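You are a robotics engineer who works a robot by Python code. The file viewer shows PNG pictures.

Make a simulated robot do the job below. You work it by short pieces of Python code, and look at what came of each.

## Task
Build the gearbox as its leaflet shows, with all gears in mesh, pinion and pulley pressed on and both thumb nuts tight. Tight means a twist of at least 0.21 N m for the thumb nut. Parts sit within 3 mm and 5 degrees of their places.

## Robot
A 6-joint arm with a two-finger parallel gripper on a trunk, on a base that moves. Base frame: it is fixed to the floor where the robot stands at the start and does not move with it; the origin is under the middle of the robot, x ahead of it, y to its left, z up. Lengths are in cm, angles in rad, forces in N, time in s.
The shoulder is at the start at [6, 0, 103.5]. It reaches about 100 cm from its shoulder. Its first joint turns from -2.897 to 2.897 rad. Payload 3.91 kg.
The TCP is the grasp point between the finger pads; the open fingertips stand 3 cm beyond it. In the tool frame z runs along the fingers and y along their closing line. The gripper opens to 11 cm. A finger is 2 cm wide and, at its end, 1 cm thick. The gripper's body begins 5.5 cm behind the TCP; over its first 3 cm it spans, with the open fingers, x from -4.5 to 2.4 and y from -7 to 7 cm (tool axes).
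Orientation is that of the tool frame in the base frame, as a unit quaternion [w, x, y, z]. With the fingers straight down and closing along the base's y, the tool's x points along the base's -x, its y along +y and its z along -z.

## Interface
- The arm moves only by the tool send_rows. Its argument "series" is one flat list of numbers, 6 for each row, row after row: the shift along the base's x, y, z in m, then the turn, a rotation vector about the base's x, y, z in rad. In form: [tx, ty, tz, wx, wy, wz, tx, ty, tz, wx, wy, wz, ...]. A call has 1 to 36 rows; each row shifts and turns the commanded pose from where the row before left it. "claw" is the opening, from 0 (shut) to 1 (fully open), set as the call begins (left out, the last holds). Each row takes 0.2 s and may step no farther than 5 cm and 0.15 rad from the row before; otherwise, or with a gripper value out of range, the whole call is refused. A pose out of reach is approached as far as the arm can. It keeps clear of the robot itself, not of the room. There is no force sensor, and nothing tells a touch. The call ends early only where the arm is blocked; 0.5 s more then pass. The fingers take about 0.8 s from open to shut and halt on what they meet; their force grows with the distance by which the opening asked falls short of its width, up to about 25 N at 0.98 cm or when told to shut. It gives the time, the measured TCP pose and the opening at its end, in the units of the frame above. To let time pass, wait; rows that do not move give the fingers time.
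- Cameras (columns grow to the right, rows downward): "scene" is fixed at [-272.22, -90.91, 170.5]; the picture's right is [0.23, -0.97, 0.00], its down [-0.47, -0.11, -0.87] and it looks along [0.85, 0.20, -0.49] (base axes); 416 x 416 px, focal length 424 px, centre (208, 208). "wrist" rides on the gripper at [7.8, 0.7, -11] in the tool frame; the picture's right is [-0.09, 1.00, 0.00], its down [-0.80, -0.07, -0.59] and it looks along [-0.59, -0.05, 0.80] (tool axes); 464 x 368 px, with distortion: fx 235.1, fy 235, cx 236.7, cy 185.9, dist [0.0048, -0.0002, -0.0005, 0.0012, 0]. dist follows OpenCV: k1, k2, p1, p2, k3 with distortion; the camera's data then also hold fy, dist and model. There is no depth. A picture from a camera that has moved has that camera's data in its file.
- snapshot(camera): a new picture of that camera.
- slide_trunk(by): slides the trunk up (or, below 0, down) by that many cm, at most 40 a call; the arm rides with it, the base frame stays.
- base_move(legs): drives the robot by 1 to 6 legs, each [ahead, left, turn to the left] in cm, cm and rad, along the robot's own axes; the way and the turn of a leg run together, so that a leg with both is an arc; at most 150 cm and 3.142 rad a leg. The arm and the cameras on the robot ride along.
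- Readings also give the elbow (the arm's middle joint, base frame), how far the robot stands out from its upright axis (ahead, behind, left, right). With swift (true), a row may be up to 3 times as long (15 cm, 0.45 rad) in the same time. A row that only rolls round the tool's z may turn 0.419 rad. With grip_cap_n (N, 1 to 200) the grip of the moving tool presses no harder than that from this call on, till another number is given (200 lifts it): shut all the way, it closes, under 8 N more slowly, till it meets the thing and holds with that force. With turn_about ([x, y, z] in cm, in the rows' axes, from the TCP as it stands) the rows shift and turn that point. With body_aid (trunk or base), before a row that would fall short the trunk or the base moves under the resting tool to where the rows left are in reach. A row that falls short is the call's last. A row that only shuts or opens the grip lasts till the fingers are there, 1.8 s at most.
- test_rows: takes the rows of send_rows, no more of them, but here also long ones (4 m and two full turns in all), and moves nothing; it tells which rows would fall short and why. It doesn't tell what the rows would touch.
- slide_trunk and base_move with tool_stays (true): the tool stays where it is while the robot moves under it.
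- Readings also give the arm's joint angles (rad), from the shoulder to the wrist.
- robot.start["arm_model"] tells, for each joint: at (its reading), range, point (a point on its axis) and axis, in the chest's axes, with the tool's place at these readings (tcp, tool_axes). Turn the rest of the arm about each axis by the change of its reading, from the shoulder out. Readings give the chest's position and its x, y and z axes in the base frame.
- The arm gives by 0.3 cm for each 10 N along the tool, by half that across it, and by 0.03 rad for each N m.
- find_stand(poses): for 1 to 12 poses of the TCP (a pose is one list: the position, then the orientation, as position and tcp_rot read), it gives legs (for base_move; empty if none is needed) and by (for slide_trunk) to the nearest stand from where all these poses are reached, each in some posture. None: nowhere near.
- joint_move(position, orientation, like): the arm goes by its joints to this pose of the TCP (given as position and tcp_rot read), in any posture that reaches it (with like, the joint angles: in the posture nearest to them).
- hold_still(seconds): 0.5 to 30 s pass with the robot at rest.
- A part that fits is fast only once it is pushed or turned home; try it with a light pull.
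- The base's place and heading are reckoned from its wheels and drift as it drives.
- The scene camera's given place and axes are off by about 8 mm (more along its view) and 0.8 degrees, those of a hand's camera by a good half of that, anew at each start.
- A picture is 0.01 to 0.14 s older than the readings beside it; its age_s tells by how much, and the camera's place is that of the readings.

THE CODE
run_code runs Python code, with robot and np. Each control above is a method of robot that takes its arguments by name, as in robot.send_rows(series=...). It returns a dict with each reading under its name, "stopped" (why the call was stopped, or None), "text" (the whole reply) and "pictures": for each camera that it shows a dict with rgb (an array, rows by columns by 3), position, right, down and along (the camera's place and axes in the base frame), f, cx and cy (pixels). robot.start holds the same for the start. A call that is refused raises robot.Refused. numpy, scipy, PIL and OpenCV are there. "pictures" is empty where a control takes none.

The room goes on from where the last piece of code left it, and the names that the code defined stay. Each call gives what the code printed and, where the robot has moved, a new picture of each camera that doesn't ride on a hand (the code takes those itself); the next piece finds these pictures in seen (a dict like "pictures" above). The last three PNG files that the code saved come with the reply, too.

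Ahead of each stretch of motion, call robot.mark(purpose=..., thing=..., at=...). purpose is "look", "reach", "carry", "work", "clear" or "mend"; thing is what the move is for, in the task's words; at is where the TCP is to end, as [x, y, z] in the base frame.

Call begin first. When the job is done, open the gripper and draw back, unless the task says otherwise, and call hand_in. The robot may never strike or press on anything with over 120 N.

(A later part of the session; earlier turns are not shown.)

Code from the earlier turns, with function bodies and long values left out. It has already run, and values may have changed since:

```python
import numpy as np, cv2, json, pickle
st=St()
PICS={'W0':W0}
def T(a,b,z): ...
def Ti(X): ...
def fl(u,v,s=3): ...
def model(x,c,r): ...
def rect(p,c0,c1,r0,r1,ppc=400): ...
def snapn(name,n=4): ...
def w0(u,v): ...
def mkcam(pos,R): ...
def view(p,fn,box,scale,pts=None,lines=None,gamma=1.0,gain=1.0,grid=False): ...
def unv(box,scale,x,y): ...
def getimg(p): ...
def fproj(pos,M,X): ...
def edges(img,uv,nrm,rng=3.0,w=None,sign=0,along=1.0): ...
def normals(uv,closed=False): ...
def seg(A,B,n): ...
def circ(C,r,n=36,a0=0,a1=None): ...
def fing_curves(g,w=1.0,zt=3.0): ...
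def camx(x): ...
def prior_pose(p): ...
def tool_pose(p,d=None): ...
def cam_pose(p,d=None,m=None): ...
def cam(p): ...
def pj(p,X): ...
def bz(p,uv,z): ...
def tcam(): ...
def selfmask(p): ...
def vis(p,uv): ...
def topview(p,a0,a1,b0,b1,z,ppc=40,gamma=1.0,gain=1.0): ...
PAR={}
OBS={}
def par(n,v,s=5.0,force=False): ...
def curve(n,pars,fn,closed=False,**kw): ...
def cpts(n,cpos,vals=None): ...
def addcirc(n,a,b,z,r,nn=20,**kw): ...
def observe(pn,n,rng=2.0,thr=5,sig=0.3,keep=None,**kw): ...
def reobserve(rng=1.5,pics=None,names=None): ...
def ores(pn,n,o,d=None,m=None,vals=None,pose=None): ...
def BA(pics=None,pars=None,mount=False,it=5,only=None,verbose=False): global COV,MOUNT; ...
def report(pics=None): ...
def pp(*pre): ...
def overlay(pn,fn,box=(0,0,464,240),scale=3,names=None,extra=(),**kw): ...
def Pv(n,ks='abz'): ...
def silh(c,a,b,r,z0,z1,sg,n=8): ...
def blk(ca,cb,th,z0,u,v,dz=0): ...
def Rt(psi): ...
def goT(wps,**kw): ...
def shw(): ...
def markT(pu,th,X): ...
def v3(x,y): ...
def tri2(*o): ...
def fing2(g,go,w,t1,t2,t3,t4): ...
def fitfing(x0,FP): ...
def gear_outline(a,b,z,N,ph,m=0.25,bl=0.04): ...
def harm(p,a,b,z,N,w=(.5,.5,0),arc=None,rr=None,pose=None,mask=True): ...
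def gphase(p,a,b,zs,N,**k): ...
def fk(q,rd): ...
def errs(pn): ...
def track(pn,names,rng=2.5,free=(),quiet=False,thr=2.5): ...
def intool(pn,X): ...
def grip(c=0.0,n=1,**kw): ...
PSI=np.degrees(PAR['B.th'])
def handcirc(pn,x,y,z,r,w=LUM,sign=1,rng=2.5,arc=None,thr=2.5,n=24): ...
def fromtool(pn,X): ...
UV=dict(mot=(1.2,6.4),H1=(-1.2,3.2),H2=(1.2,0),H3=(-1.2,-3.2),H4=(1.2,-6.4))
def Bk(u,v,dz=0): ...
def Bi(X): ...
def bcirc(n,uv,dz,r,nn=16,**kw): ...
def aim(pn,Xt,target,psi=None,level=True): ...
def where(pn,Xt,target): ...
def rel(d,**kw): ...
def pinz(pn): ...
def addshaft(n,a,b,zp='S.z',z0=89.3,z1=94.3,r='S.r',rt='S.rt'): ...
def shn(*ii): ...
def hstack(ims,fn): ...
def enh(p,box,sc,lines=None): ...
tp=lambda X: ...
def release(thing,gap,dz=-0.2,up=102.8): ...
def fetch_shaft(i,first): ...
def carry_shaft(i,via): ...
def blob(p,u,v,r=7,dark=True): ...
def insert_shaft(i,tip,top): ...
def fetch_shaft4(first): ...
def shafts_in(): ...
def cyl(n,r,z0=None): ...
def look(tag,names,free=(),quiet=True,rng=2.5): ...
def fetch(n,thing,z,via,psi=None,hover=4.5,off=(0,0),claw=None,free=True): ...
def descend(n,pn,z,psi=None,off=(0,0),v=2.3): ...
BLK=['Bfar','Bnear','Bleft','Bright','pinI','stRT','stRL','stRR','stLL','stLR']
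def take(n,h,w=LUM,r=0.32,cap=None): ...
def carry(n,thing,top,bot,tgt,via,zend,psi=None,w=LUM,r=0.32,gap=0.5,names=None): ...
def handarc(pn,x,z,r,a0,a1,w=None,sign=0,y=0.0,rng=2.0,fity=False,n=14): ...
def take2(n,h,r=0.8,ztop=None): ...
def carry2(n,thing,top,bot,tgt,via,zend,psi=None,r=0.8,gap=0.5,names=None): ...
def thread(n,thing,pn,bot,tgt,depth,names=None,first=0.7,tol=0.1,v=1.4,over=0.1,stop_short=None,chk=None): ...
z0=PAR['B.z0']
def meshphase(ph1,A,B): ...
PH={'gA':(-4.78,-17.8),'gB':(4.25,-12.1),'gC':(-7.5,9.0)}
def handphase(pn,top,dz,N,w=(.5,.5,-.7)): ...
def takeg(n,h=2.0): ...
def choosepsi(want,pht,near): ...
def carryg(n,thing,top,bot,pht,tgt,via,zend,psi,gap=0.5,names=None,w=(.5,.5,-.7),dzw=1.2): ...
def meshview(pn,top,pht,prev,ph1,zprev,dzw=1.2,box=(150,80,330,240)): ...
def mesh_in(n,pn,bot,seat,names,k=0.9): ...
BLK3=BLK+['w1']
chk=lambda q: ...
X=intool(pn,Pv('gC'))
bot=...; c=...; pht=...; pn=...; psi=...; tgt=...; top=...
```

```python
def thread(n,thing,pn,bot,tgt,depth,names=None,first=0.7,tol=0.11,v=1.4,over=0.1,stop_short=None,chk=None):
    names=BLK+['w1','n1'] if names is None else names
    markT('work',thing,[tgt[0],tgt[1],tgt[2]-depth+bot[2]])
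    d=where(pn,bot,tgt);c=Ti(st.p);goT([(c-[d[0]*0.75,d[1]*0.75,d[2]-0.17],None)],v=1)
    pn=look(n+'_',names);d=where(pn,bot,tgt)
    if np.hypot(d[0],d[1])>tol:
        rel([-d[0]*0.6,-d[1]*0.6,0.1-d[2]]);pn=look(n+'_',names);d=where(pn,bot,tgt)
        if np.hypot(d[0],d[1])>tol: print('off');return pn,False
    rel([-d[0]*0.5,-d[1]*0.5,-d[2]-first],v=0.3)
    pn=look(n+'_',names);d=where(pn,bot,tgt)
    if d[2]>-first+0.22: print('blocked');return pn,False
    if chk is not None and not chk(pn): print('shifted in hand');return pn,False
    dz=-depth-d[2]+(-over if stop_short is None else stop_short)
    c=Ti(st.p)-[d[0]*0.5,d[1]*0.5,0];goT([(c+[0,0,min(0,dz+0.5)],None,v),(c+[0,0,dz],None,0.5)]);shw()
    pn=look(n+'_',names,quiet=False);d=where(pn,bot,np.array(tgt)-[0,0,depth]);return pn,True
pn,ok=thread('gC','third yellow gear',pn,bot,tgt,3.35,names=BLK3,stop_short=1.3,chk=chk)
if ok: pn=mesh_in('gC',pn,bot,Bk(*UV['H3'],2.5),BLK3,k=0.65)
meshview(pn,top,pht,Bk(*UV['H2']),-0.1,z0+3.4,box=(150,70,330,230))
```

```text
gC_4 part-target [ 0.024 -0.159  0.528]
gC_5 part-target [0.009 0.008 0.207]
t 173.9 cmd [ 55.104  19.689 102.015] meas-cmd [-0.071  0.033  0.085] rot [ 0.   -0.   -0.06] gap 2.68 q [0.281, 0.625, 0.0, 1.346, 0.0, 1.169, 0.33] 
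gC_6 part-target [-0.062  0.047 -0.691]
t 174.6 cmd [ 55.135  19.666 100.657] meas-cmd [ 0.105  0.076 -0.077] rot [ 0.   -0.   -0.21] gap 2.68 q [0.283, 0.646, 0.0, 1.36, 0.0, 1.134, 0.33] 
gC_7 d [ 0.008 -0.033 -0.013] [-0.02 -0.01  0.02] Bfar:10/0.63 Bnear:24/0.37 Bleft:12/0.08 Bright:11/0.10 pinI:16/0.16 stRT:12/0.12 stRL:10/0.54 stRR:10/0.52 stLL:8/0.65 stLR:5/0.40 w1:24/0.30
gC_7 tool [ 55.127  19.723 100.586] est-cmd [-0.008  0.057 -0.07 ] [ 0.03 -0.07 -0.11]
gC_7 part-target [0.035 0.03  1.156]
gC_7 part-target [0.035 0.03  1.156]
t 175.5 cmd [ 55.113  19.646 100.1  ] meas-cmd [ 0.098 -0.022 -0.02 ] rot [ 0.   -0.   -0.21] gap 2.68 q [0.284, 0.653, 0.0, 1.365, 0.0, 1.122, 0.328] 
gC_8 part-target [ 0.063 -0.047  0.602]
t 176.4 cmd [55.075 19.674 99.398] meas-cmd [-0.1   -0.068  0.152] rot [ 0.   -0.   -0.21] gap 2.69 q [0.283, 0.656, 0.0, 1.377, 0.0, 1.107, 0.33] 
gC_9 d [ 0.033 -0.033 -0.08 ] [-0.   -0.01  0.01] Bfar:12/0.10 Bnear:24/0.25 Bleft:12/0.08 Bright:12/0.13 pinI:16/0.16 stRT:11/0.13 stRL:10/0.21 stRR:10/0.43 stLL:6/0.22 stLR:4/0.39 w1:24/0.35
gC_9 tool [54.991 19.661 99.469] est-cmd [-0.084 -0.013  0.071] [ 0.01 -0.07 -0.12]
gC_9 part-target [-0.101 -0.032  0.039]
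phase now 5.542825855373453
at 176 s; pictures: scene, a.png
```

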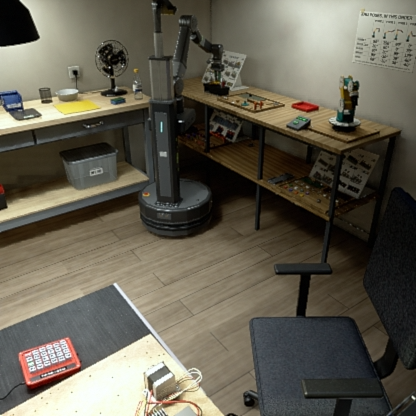

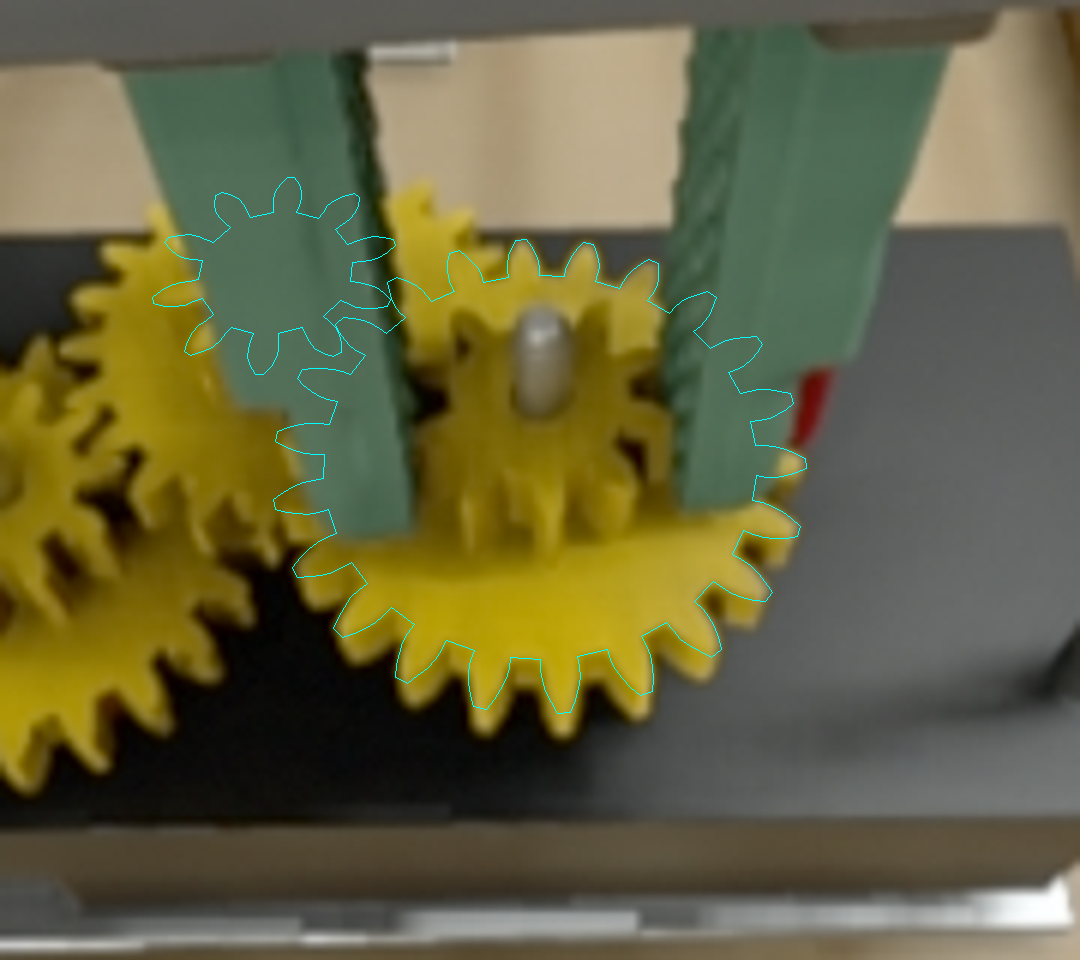

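```python
want=meshphase(5.55,Bk(*UV['H3']),Bk(*UV['H4']));print(want)
release('third yellow gear',3.4,dz=0);c=Ti(st.p)
goT([([c[0],c[1],102.3],None,2.8)])
psi=PSI
pn=fetch('teal','teal output gear',91.6,[([55.3,17,104.3],5),([55,9,104.2],4),([51.8,-14,99.5],2)],psi=psi,claw=2.6)
for w in[(-1,.5,.5),(0,0,1)]: print(gphase(PICS[pn],*Pv('teal','ab'),np.arange(87.4,88,0.02),22,w=w))
pn=descend('teal',pn,91.6,psi=psi)
```

```text
-4.196034235632721
t 181.4 cmd [ 51.366 -18.087  96.1  ] meas-cmd [ 0.232  0.067 -0.14 ] rot [-0.    0.    0.23] gap 2.58 q [1.016, 0.686, 0.0, 1.443, 0.0, 1.011, -0.333] 
teal_1 d [0.001 0.074 0.01 ] [ 0.03 -0.04 -0.09] teal:16/0.15 n2:16/0.21 w2:24/0.09 rh2:16/0.23 o1:16/0.20 o2:16/0.10
teal_1 tool [ 51.573 -17.916  96.019] est-cmd [ 0.208  0.171 -0.081] [ 0.01 -0.03  0.16]
(87.54, -5.82, 16.1)
(87.78, -5.72, 14.9)
t 182.3 cmd [ 51.086 -18.157  91.681] meas-cmd [ 0.097  0.085 -0.041] rot [ 0.01 -0.03  0.39] gap 2.58 q [1.023, 0.752, 0.0, 1.484, 0.0, 0.904, -0.339] 
teal_2 d [ 0.043  0.028 -0.02 ] [ 0.01 -0.01 -0.03] teal:16/0.30 n2:16/0.17 w2:24/0.09 o1:7/0.08
teal_2 tool [ 51.181 -18.077  91.56 ] est-cmd [ 0.095  0.08  -0.121] [ 0.03 -0.04  0.33]
in tool [-0.115  0.087  1.388]
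at 182 s; pictures: scene, b.png, a.png
```

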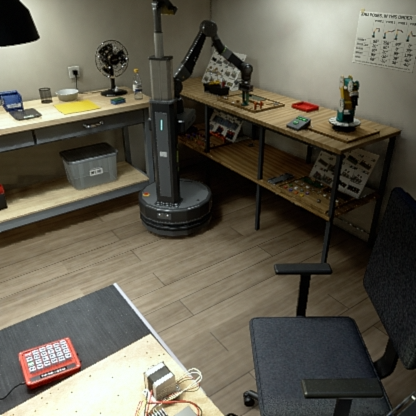

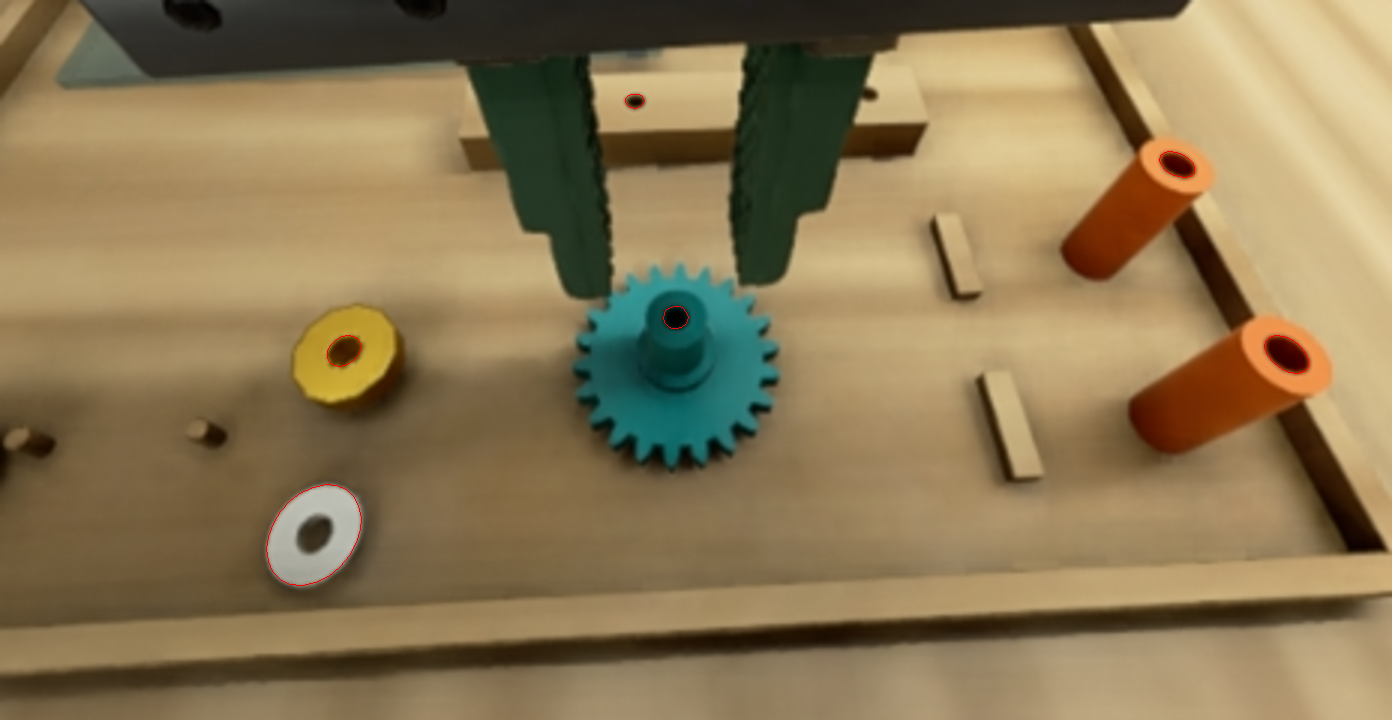

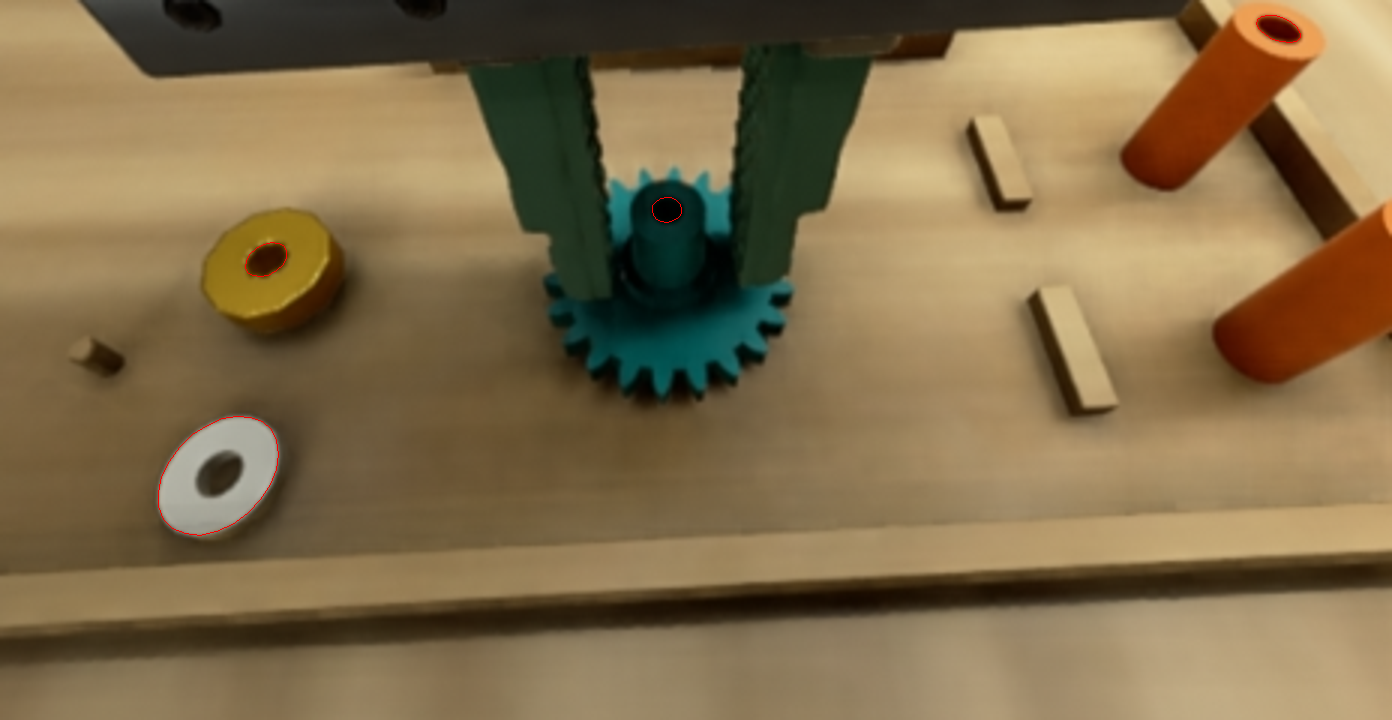

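```python
top,bot=take2('teal',3.3);handcirc('teal_3',*top,0.31,w=[0,.5,.5],thr=1)
WT=(0,.5,.5)
for w in[(-1,.5,.5),WT]: print(handphase('teal_3',top,2.5,22,w))
pht=handphase('teal_3',top,2.5,22,(-1,.5,.5))[1];psi=choosepsi(want,pht,2);print(psi)
c=Ti(st.p);tgt=Bk(*UV['H4'],5.85)
pn=carryg('teal','teal output gear',top,bot,pht,tgt,[([c[0],c[1],94.5],None,3),([52,-14,99.5],2),([56.5,6,105.8],psi),([57.5,14.5,105.6],psi)],101.2,psi,w=(-1,.5,.5),dzw=2.5)
print(gphase(PICS[pn],*Bk(*UV['H3'])[:2],np.arange(z0+3.0,z0+3.6,0.02),22,w=(.5,.5,-.7),arc=(150,70)))
```

```text
t 182.8 cmd [ 51.086 -18.157  91.681] meas-cmd [ 0.098  0.099 -0.001] rot [ 0.11  0.01 -0.23] gap 1.41 q [1.021, 0.75, 0.0, 1.484, 0.0, 0.906, -0.33] 
teal_3 d [-0.046 -0.006 -0.018] [-0.02 -0.01  0.  ] n2:16/0.15 w2:24/0.11 o1:6/0.10
teal_3 tool [ 51.176 -18.073  91.627] est-cmd [ 0.091  0.084 -0.054] [ 0.12 -0.05 -0.14]
expected [-0.118  0.082  1.456] arc [-0.092 -0.005 14.     0.069]
hand teal_3 [-0.122 -0.01   0.331] 24 0.16
(4.006, 6.61, 16.5)
(3.806, 6.65, 17.6)
2.413965764367279
t 186.2 cmd [ 57.557  16.433 104.03 ] meas-cmd [0.225 0.205 0.19 ] rot [ 0.   0.  -0.1] gap 1.41 q [0.354, 0.635, 0.0, 1.264, -0.002, 1.239, 0.316] 
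teal_4 d [-0.074 -0.019  0.03 ] [ 0.03 -0.09 -0.01] Bfar:15/0.53 Bnear:20/0.47 Bleft:10/0.07 Bright:11/0.10 pinI:16/0.17 stRT:12/0.20 stRL:9/0.22 stRR:6/0.63 stLL:7/0.31 stLR:9/0.30 w1:24/0.17 n1:16/0.14
teal_4 tool [ 57.59   16.561 104.145] est-cmd [0.034 0.128 0.115] [ 0.03 -0.15 -0.16]
hand teal_4 [-0.038  0.004  0.263] 20 0.34
[-0.105  0.     1.456] (4.106, 6.3, 14.6)
teal_4 part-target [0.076 0.01  0.615]
(95.925, 6.08, 29.3)
at 186 s; pictures: scene, a.png
```

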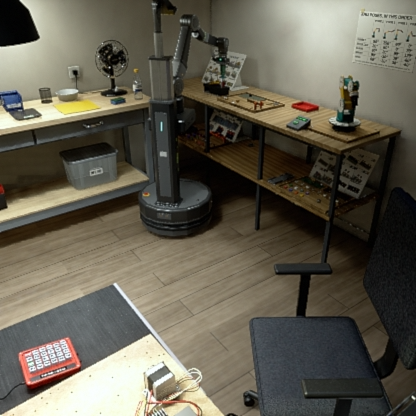

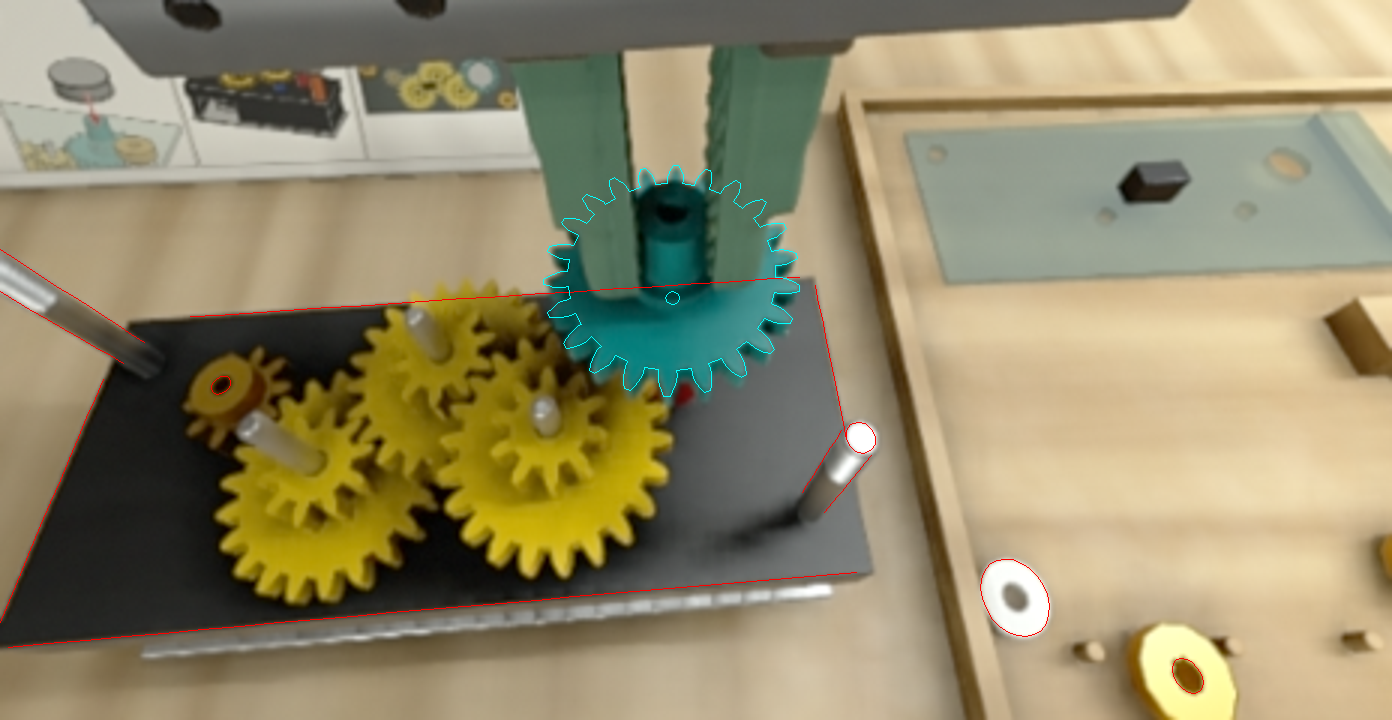

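```python
ex=[circ(Bk(*UV[f'H{i}'],5.85),0.17) for i in(1,2,3,4)]+[gear_outline(*Bk(*UV['H3'],4.5),10,np.radians(5.55)),gear_outline(*Bk(*UV['H3'],3.3),22,np.radians(5.55)),gear_outline(*Bk(*UV['H2'],3.4),10,np.radians(-0.1))]
overlay('teal_4','a.png',(230,35,400,160),9,names=[],extra=ex)
overlay('gB_9','b.png',(60,100,260,230),7,names=[],extra=[circ(Bk(*UV[f'H{i}'],5.85),0.17) for i in(1,2,3,4)])
```

```text
at 186 s; pictures: a.png, b.png
```

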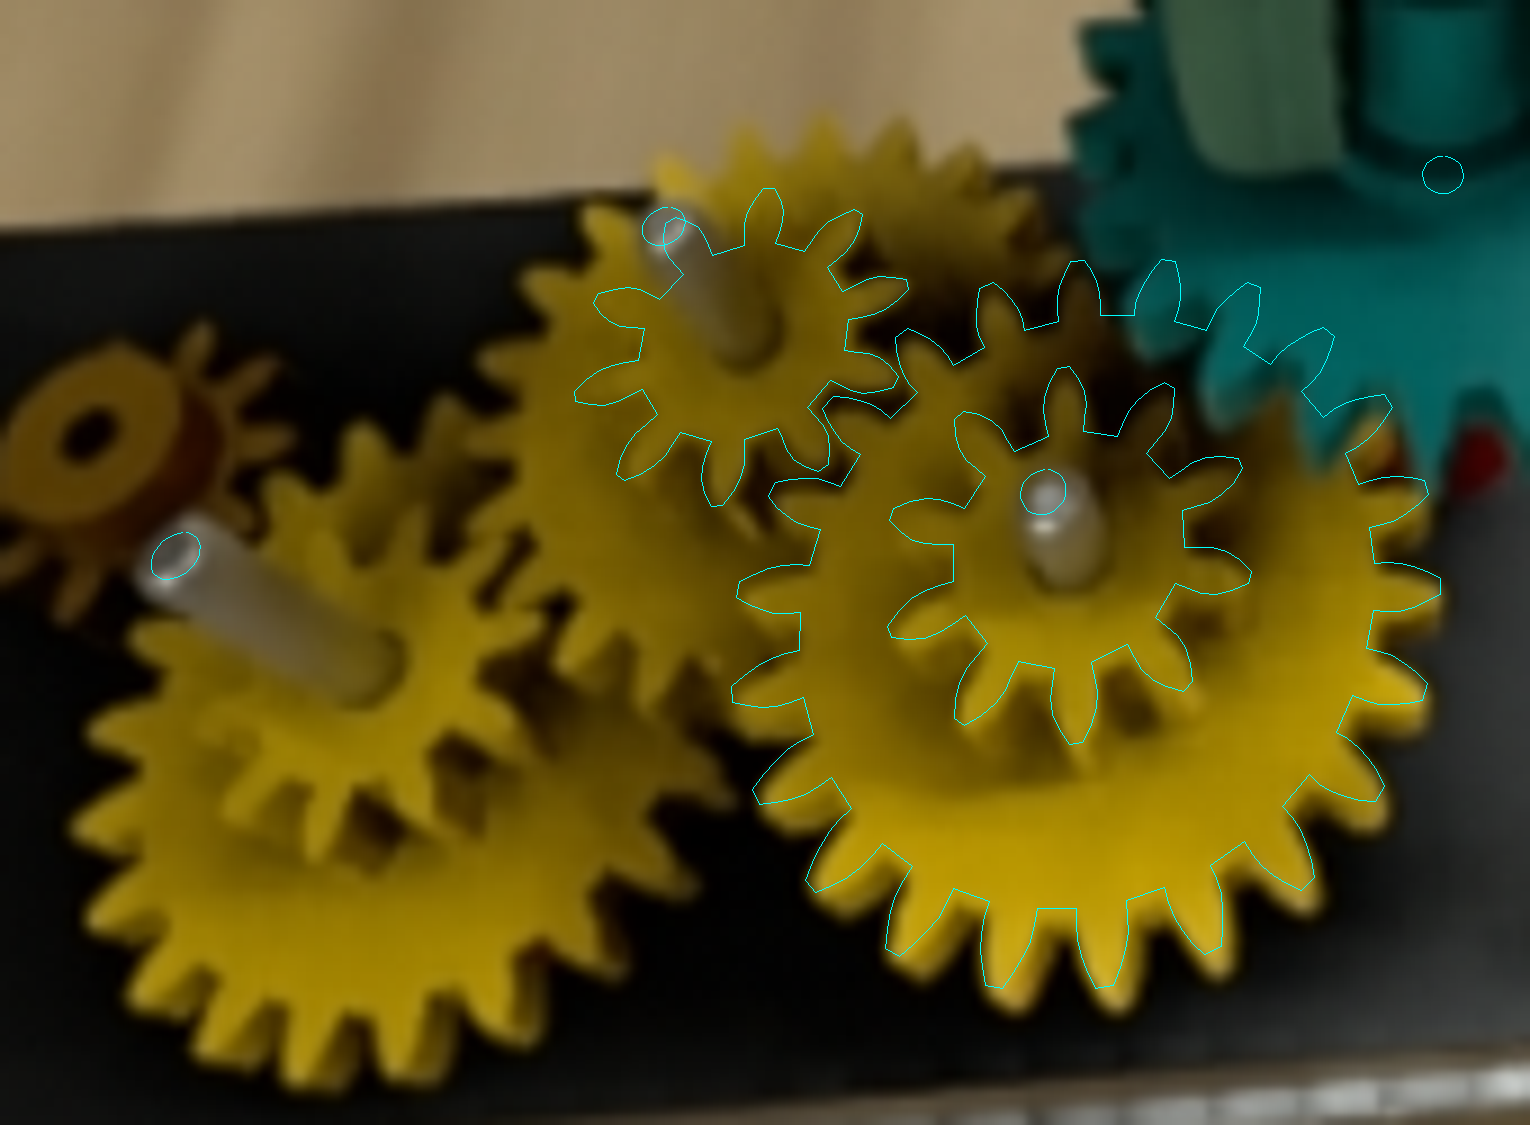

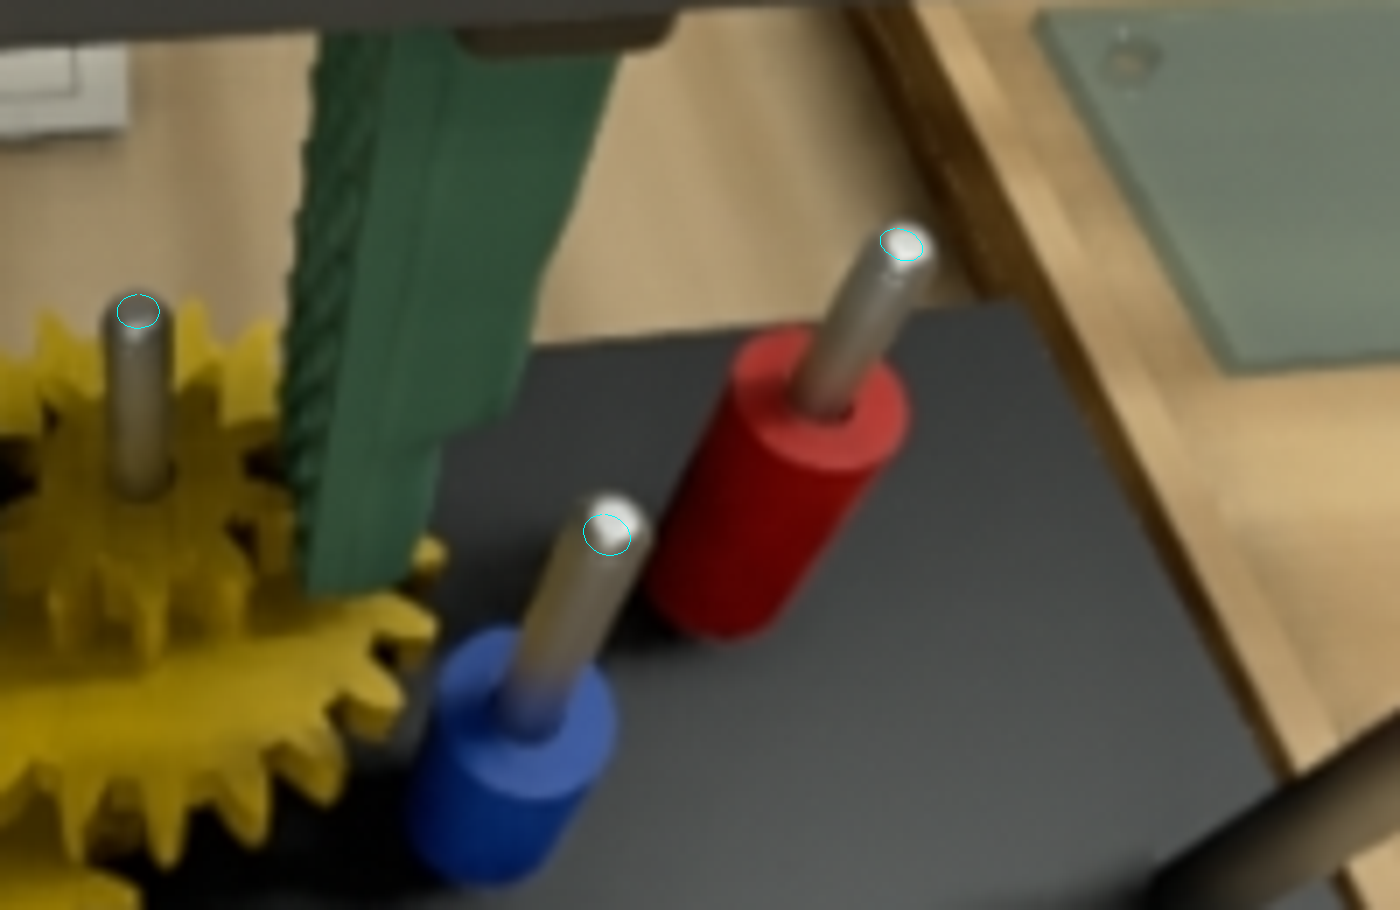

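```python
chk=lambda q:abs(handphase(q,top,2.5,22,(-1,.5,.5))[2])>6
pn,ok=thread('teal','teal output gear',pn,bot,tgt,2.25,names=BLK3+['n1'],stop_short=1.15,chk=chk)
if ok: pn=mesh_in('teal',pn,bot,Bk(*UV['H4'],3.6),BLK3+['n1'],k=0.65)
meshview(pn,top,pht,Bk(*UV['H3']),5.55,z0+4.5,dzw=2.5,box=(150,50,330,210))
```

```text
teal_4 part-target [0.076 0.01  0.615]
teal_5 part-target [ 0.045 -0.06   0.189]
t 188.1 cmd [ 57.477  16.455 102.696] meas-cmd [0.076 0.066 0.014] rot [-0.04  0.11 -0.1 ] gap 1.41 q [0.356, 0.649, 0.0, 1.285, -0.002, 1.206, 0.314] 
teal_6 part-target [ 0.012 -0.093 -0.803]
t 188.7 cmd [ 57.471  16.502 102.4  ] meas-cmd [ 0.07   0.141 -0.05 ] rot [ 0.   0.  -0.1] gap 1.41 q [0.354, 0.653, 0.0, 1.288, -0.002, 1.197, 0.316] 
teal_7 d [-0.005  0.02  -0.014] [-0.01 -0.03  0.  ] Bfar:15/0.50 Bnear:22/0.31 Bleft:6/0.07 Bright:12/0.14 pinI:16/0.15 stRT:12/0.36 stRL:9/0.19 stRR:5/0.48 stLL:5/0.23 stLR:6/0.30 w1:24/0.15 n1:16/0.28
teal_7 tool [ 57.539  16.564 102.381] est-cmd [ 0.068  0.062 -0.018] [ 0.   -0.09 -0.15]
teal_7 part-target [0.02  0.011 1.101]
teal_7 part-target [0.02  0.011 1.101]
t 189.6 cmd [ 57.458  16.495 101.899] meas-cmd [0.052 0.015 0.171] rot [ 0.   0.  -0.1] gap 1.41 q [0.354, 0.656, 0.0, 1.295, -0.002, 1.189, 0.314] 
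teal_8 part-target [-0.012 -0.024  0.755]
t 190.4 cmd [ 57.465  16.509 101.044] meas-cmd [ 0.092 -0.038  0.316] rot [ 0.   0.  -0.1] gap 1.41 q [0.354, 0.665, 0.0, 1.304, -0.002, 1.171, 0.314] 
teal_9 d [-0.088 -0.012 -0.044] [-0.02 -0.07 -0.05] Bfar:14/0.47 Bnear:21/0.40 Bleft:3/0.10 Bright:11/0.19 pinI:16/0.14 stRT:12/0.26 stRL:9/0.15 stRR:5/0.62 stLL:3/0.32 stLR:5/0.39 w1:24/0.17 n1:16/0.30
teal_9 tool [ 57.482  16.513 101.305] est-cmd [0.017 0.003 0.262] [-0.   -0.12 -0.15]
teal_9 part-target [-0.035 -0.041  0.025]
phase now -4.348455688052999
at 190 s; pictures: scene, a.png
```

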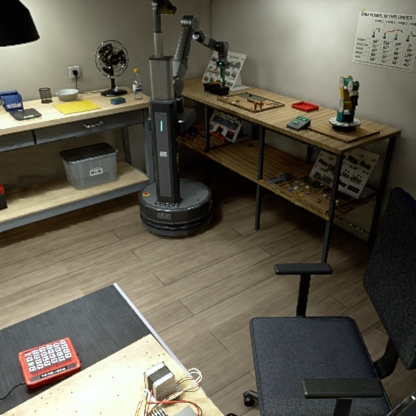

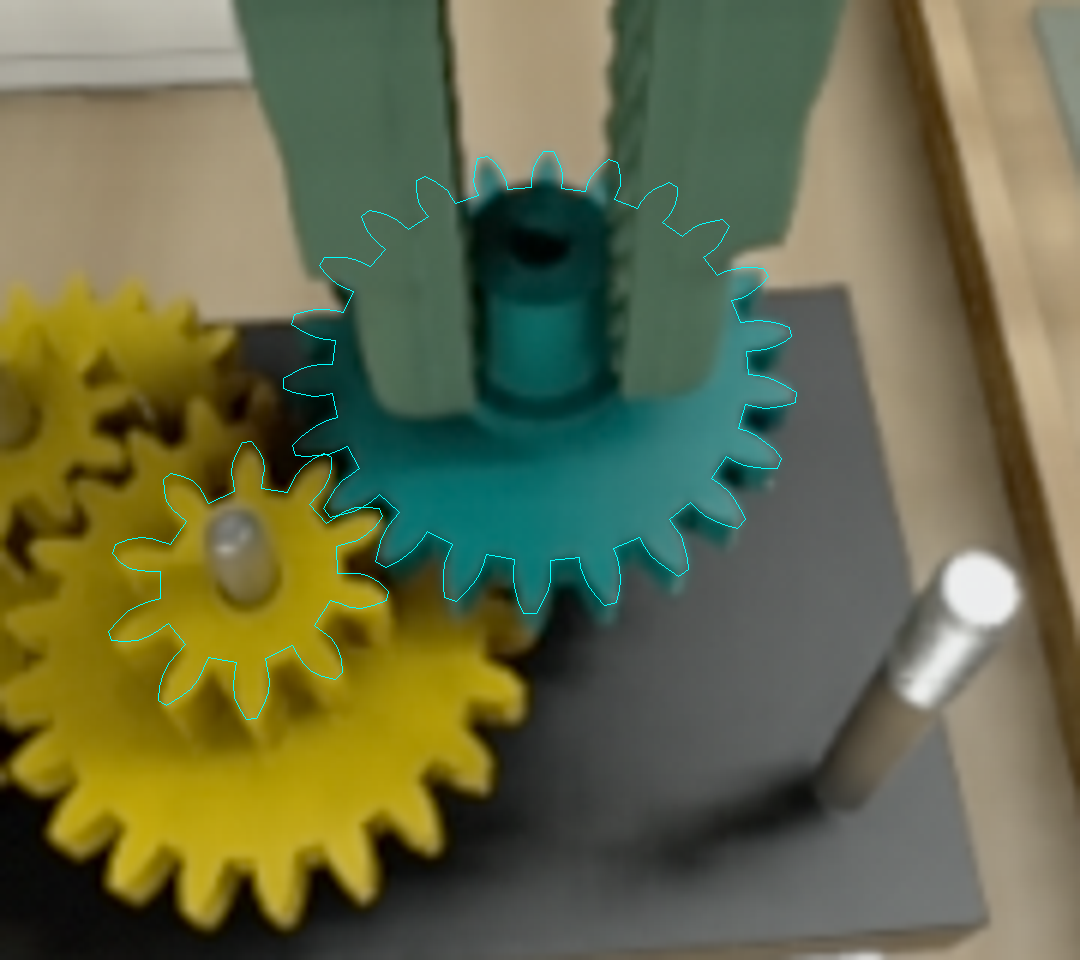

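```python
for o in['o1','o2']: par(o+'.z',PAR['O.z'],1e-3)
release('teal output gear',2.7,dz=0);c=Ti(st.p)
pn=fetch('o1','first orange sleeve',92.6,[([c[0],c[1],103.6],None,2.4),([57.5,9,104],PSI),([54.4,-27,100],PSI)])
pn=descend('o1',pn,92.6)
```

```text
t 195.5 cmd [ 54.144 -31.561  97.1  ] meas-cmd [ 0.281 -0.038 -0.11 ] rot [ 0.04 -0.11  0.08] gap 2.71 q [1.22, 0.85, 0.0, 1.103, 0.0, 1.187, -0.538] 
o1_1 d [-0.101  0.07  -0.016] [-0.04  0.02 -0.01] rh1:16/0.12 rh2:16/0.20 rh3:16/0.16 rh4:6/0.14 o1:16/0.16 o2:16/0.16
o1_1 tool [ 54.339 -31.487  96.954] est-cmd [ 0.195  0.073 -0.146] [ 0.06 -0.06  0.11]
t 196.4 cmd [ 53.879 -31.535  92.746] meas-cmd [ 0.236  0.067 -0.186] rot [ 0.17 -0.02  0.19] gap 2.71 q [1.222, 0.899, 0.0, 1.15, 0.0, 1.091, -0.539] 
o1_2 d [-0.085  0.07   0.003] [-0.03 -0.   -0.02] rh2:16/0.12 rh3:16/0.14 o1:15/0.25 o2:16/0.27
o1_2 tool [ 53.987 -31.408  92.528] est-cmd [ 0.107  0.127 -0.218] [ 0.16 -0.08  0.21]
in tool [-0.086 -0.057  0.648]
at 196 s; pictures: scene, b.png, a.png
```

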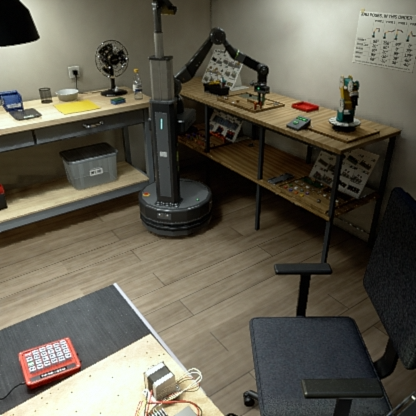

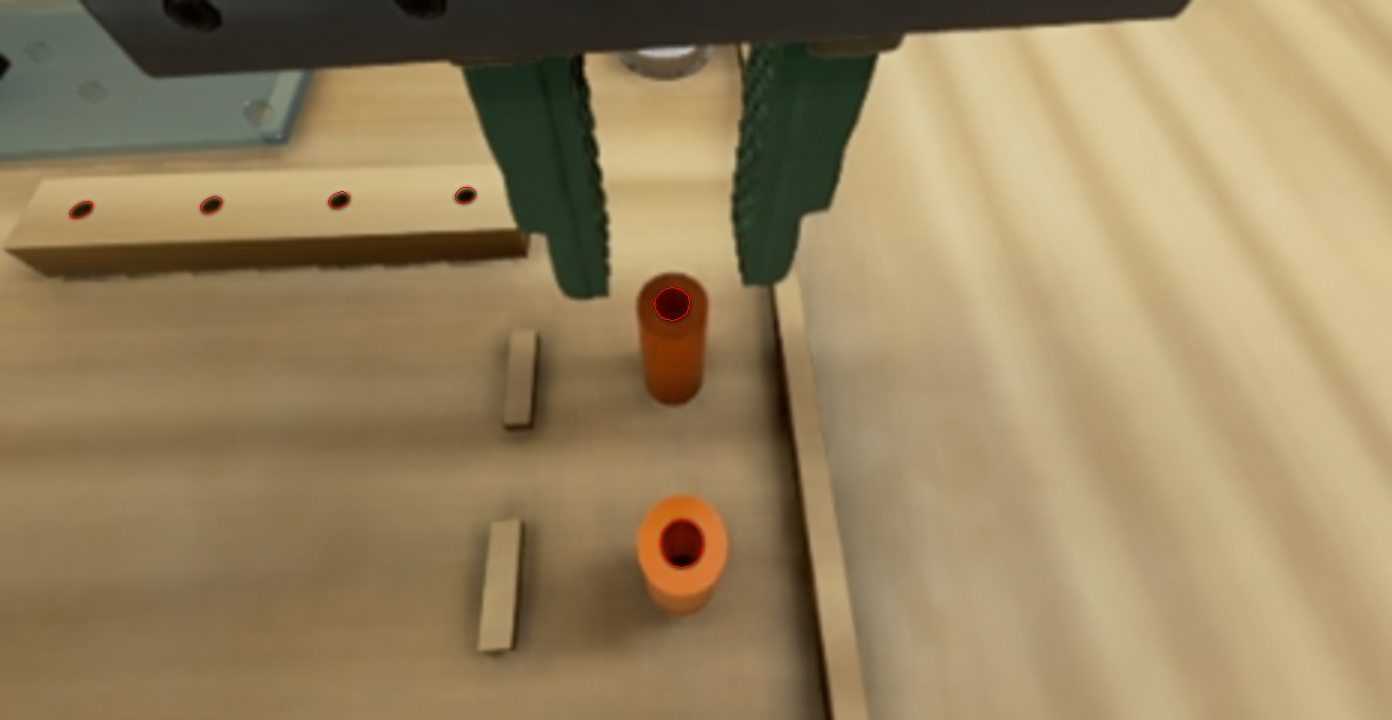

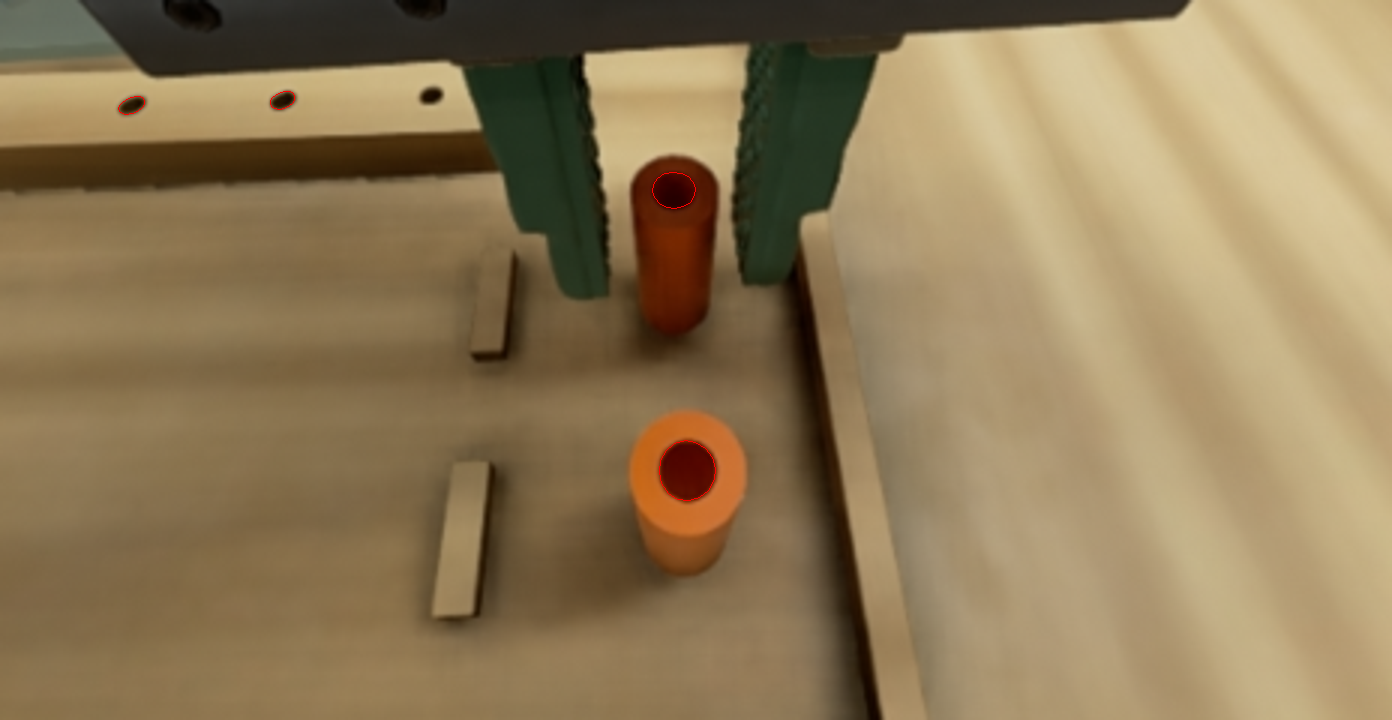

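```python
top,bot=take2('o1',5.0,r=0.9)
HS=PAR['ST.z']-z0;print(HS)
c=Ti(st.p);tgt=Bk(2.82,10.01,HS)
pn=carry2('o1','first orange sleeve',top,bot,tgt,[([c[0],c[1],95.5],None,3),([54.6,-27,100],PSI),([58,9,107.5],PSI),([58.8,30,107.5],PSI)],98.6,r=0.9,names=['Bfar','Bnear','Bleft','Bright','pinI','stRT','stRL','stRR'])
```

```text
t 197.1 cmd [ 53.879 -31.535  92.746] meas-cmd [ 0.106  0.034 -0.166] rot [ 0.32 -0.08 -0.17] gap 1.7 q [1.222, 0.901, 0.0, 1.147, 0.0, 1.094, -0.531] 
o1_3 d [0.014 0.066 0.013] [-0.   -0.04 -0.06] rh2:16/0.11 rh3:16/0.12 rh4:16/0.19 o2:16/0.24
o1_3 tool [ 54.042 -31.461  92.54 ] est-cmd [ 0.162  0.074 -0.206] [ 0.23 -0.15 -0.26]
expected [-0.032 -0.003  0.66 ] arc [ 0.037  0.001 14.     0.108]
7.231275636250345
t 202.4 cmd [ 58.958  32.832 106.316] meas-cmd [0.095 0.041 0.034] rot [ 0.04 -0.11  0.08] gap 1.69 q [0.115, 0.771, 0.0, 0.969, 0.0, 1.398, 0.567] 
o1_4 d [ 0.049 -0.021 -0.146] [0.01 0.01 0.05] Bfar:20/0.50 Bnear:22/0.76 Bleft:12/0.19 Bright:4/0.92 pinI:12/0.09
o1_4 tool [ 59.016  32.747 106.183] est-cmd [ 0.058 -0.085 -0.133] [ 0.07 -0.13  0.2 ]
top [0.037 0.    0.66 ] [ 0.014  0.014 14.     0.38 ] bot [0.045 0.    5.66 ] [-0.06  -0.011 13.     0.124]
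o1_4 part-target [ 0.12  -0.249  0.367]
at 202 s; pictures: scene, a.png
```

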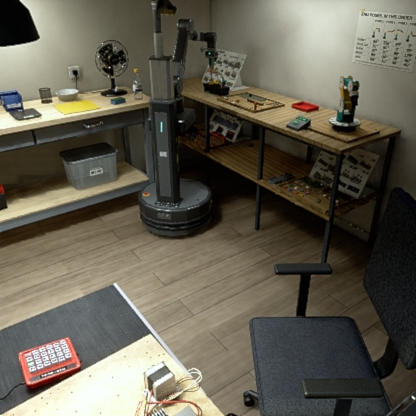

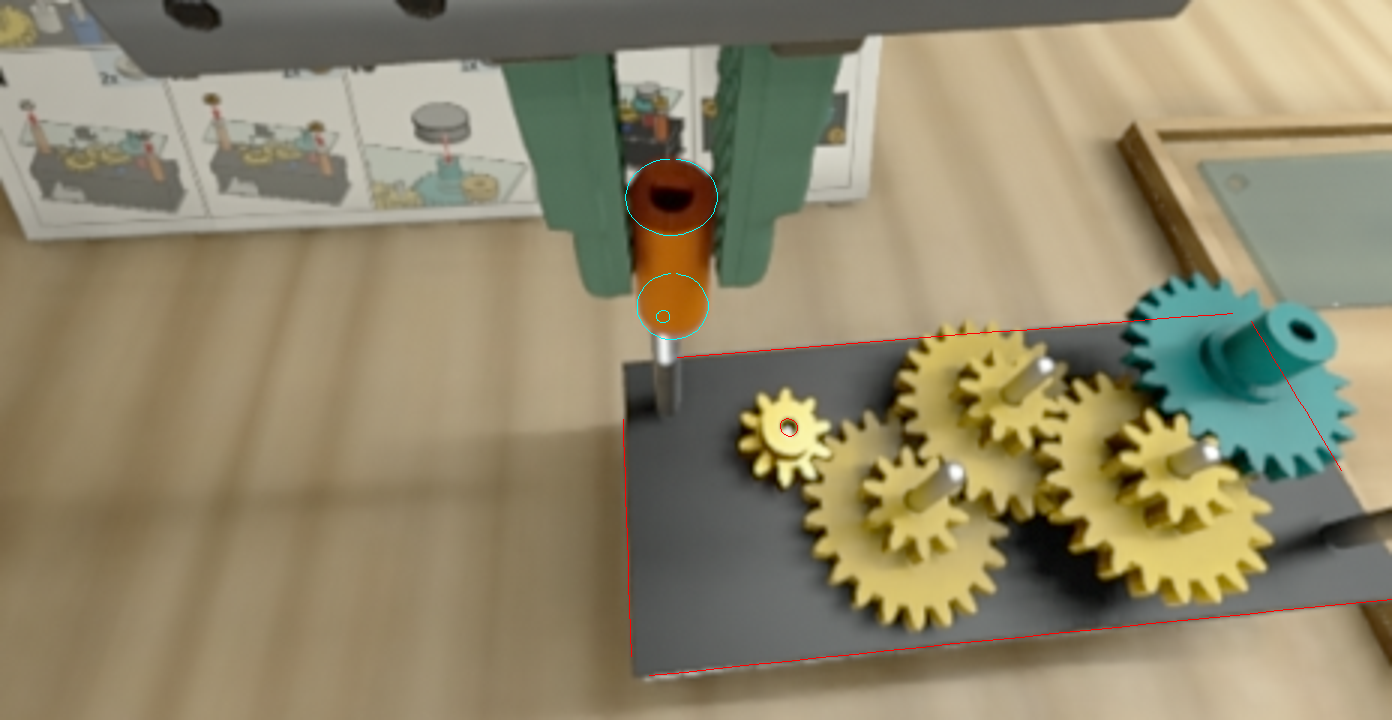

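```python
Q=PICS['o1_4']
BLc=bz(Q,v3(28,238),86.4);BRc=bz(Q,v3(867,197),86.4);print(BLc,BRc)
print(tri2(('o1_4',v3(867,197)),('B1',fl(686,556)),('L2',fl(1240,904)),('white_4',v3(673,149)),('gA_4',v3(703,106))))
Xr,e=tri2(('o1_4',v3(867,197)),('B1',fl(686,556)),('white_4',v3(673,149)),('gA_4',v3(703,106)));print(Xr,e)
Xl=bz(Q,v3(28,238),Xr[2])
for k,v in dict(aR=Xr[0],bR=Xr[1],z=Xr[2],aL=Xl[0],bL=Xl[1],t=0.52).items(): par('Lf.'+k,v,1.0 if k!='t' else 0.05,force=True)
LP=['Lf.'+k for k in('aR','bR','z','aL','bL','t')]
def lfup(aR,bR,aL,bL,t):
    d=np.array([aL-aR,bL-bR,0]);d/=np.linalg.norm(d);return np.array([d[1],-d[0],0])*np.sin(t)+np.array([0,0,np.cos(t)])
curve('LfB',LP,lambda c,aR,bR,z,aL,bL,t:seg([aR,bR,z],[aL,bL,z],42)[1:-1],w=[0,0,1])
curve('LfR',LP,lambda c,aR,bR,z,aL,bL,t:np.array([aR,bR,z])+np.linspace(0.5,9,14)[:,None]*lfup(aR,bR,aL,bL,t),w=[0,0,1])
curve('LfL',LP,lambda c,aR,bR,z,aL,bL,t:np.array([aL,bL,z])+np.linspace(0.5,9,14)[:,None]*lfup(aR,bR,aL,bL,t),w=[0,0,1])
QS=['B1','P4','P5','S2d','S4d','red_4','white_4','gA_4','gB_4','teal_4','teal_9','gC_4','blue_4','o1_4','L2']
for q in QS:
    for n in['LfB','LfR','LfL']: observe(q,n,2.5,thr=6)
bcirc('tealI',UV['H4'],6.9,0.31,w=[0,.5,.5],sign=1)
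OBS.pop(('o1_4','Bright'),None);observe('o1_4','Bfar',1.5,thr=5,keep=lambda X:X[:,1]>26.5)
for k in 'LR': observe('o1_4','stL'+k,2,thr=4,sig=0.5,keep=lambda X:X[:,2]<98.3)
for i in range(3): BA(['o1_4','L2'],LP);reobserve(1.5,names=['LfB','LfR','LfL'])
pp('Lf');report(QS[-5:])
for q in QS: print(q,[np.round(np.median(ores(q,n,OBS[(q,n)])),2) for n in['LfB','LfR'] if (q,n) in OBS],end='; ')
top=np.array([-0.01,0,0.66]);bot=np.array([-0.01,0,5.66]);where('o1_4',bot,tgt)
overlay('o1_4','a.png',gamma=0.7)
overlay('o1_4','b.png',(205,85,275,160),12,gamma=0.7,extra=[circ(Bk(2.82,10.01,0),0.38),circ(Bk(2.82,10.01,5.1),0.38)])
```

```text
[71.16  64.196 86.4  ] [71.103 22.002 86.4  ]
(array([70.928, 22.129, 86.506]), [0.11279407375574257, 0.039377709473513885, 0.049668153786921306, 0.03154222306710284, 0.09457185862738673])
[70.948 22.125 86.499] [0.10314870012307392, 0.029286652249060057, 0.037438243594505656, 0.10333686130269941]
Lf.aR=70.991(0.042)  Lf.bR=22.053(0.010)  Lf.z=86.444(0.052)  Lf.aL=71.027(0.046)  Lf.bL=64.153(0.103)  Lf.t=0.523(0.005)
teal_9 d [-0.088 -0.012 -0.044] [-0.02 -0.07 -0.05] Bfar:14/0.47 Bnear:21/0.40 Bleft:3/0.10 Bright:11/0.19 pinI:16/0.14 stRT:12/0.26 stRL:9/0.15 stRR:5/0.62 stLL:3/0.32 stLR:5/0.39 w1:24/0.17 n1:16/0.30 LfB:21/0.17
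gC_4 d [-0.039  0.059  0.064] [ 0.02 -0.03 -0.04] Bfar:8/0.13 Bnear:24/0.32 Bleft:12/0.09 Bright:12/0.29 pinI:16/0.19 stRT:12/0.23 stRL:9/0.15 stRR:5/0.47 stLL:10/0.64 stLR:6/0.41 w1:24/0.20 n1:16/0.19 LfB:21/0.14 LfR:3/1.04
blue_4 d [-0.018  0.003  0.015] [-0.08 -0.03  0.05] Bfar:12/0.35 Bnear:23/0.32 Bleft:12/0.06 Bright:12/0.20 pinI:16/0.14 stRT:12/0.17 stRL:9/0.13 stRR:6/0.57 stLL:10/0.65 stLR:6/0.48 gA:16/0.19 w1:24/0.18 n1:16/0.21 LfB:22/0.17
o1_4 d [ 0.039 -0.017 -0.142] [ 0.03 -0.02  0.08] Bfar:7/0.25 Bnear:22/0.76 Bleft:12/0.19 pinI:12/0.12 LfB:23/0.12 LfR:7/0.12 LfL:3/0.06 stLL:5/0.35 stLR:5/1.26
L2 d [0.023 0.008 0.007] [-0.01 -0.01  0.03] LfB:39/0.09 LfR:14/0.12
B1 [np.float64(-0.14), np.float64(0.02)]; P4 [np.float64(-0.07)]; P5 [np.float64(-0.05)]; S2d [np.float64(0.07)]; S4d [np.float64(0.07)]; red_4 [np.float64(0.06)]; white_4 [np.float64(0.06), np.float64(-0.01)]; gA_4 [np.float64(-0.06), np.float64(0.01)]; gB_4 [np.float64(0.05), np.float64(-0.14)]; teal_4 [np.float64(0.05)]; teal_9 [np.float64(-0.02)]; gC_4 [np.float64(0.04), np.float64(1.17)]; blue_4 [np.float64(0.03)]; o1_4 [np.float64(-0.02), np.float64(0.0)]; L2 [np.float64(-0.03), np.float64(0.03)]; o1_4 part-target [ 0.169 -0.242  0.371]
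at 202 s; pictures: a.png, b.png
```

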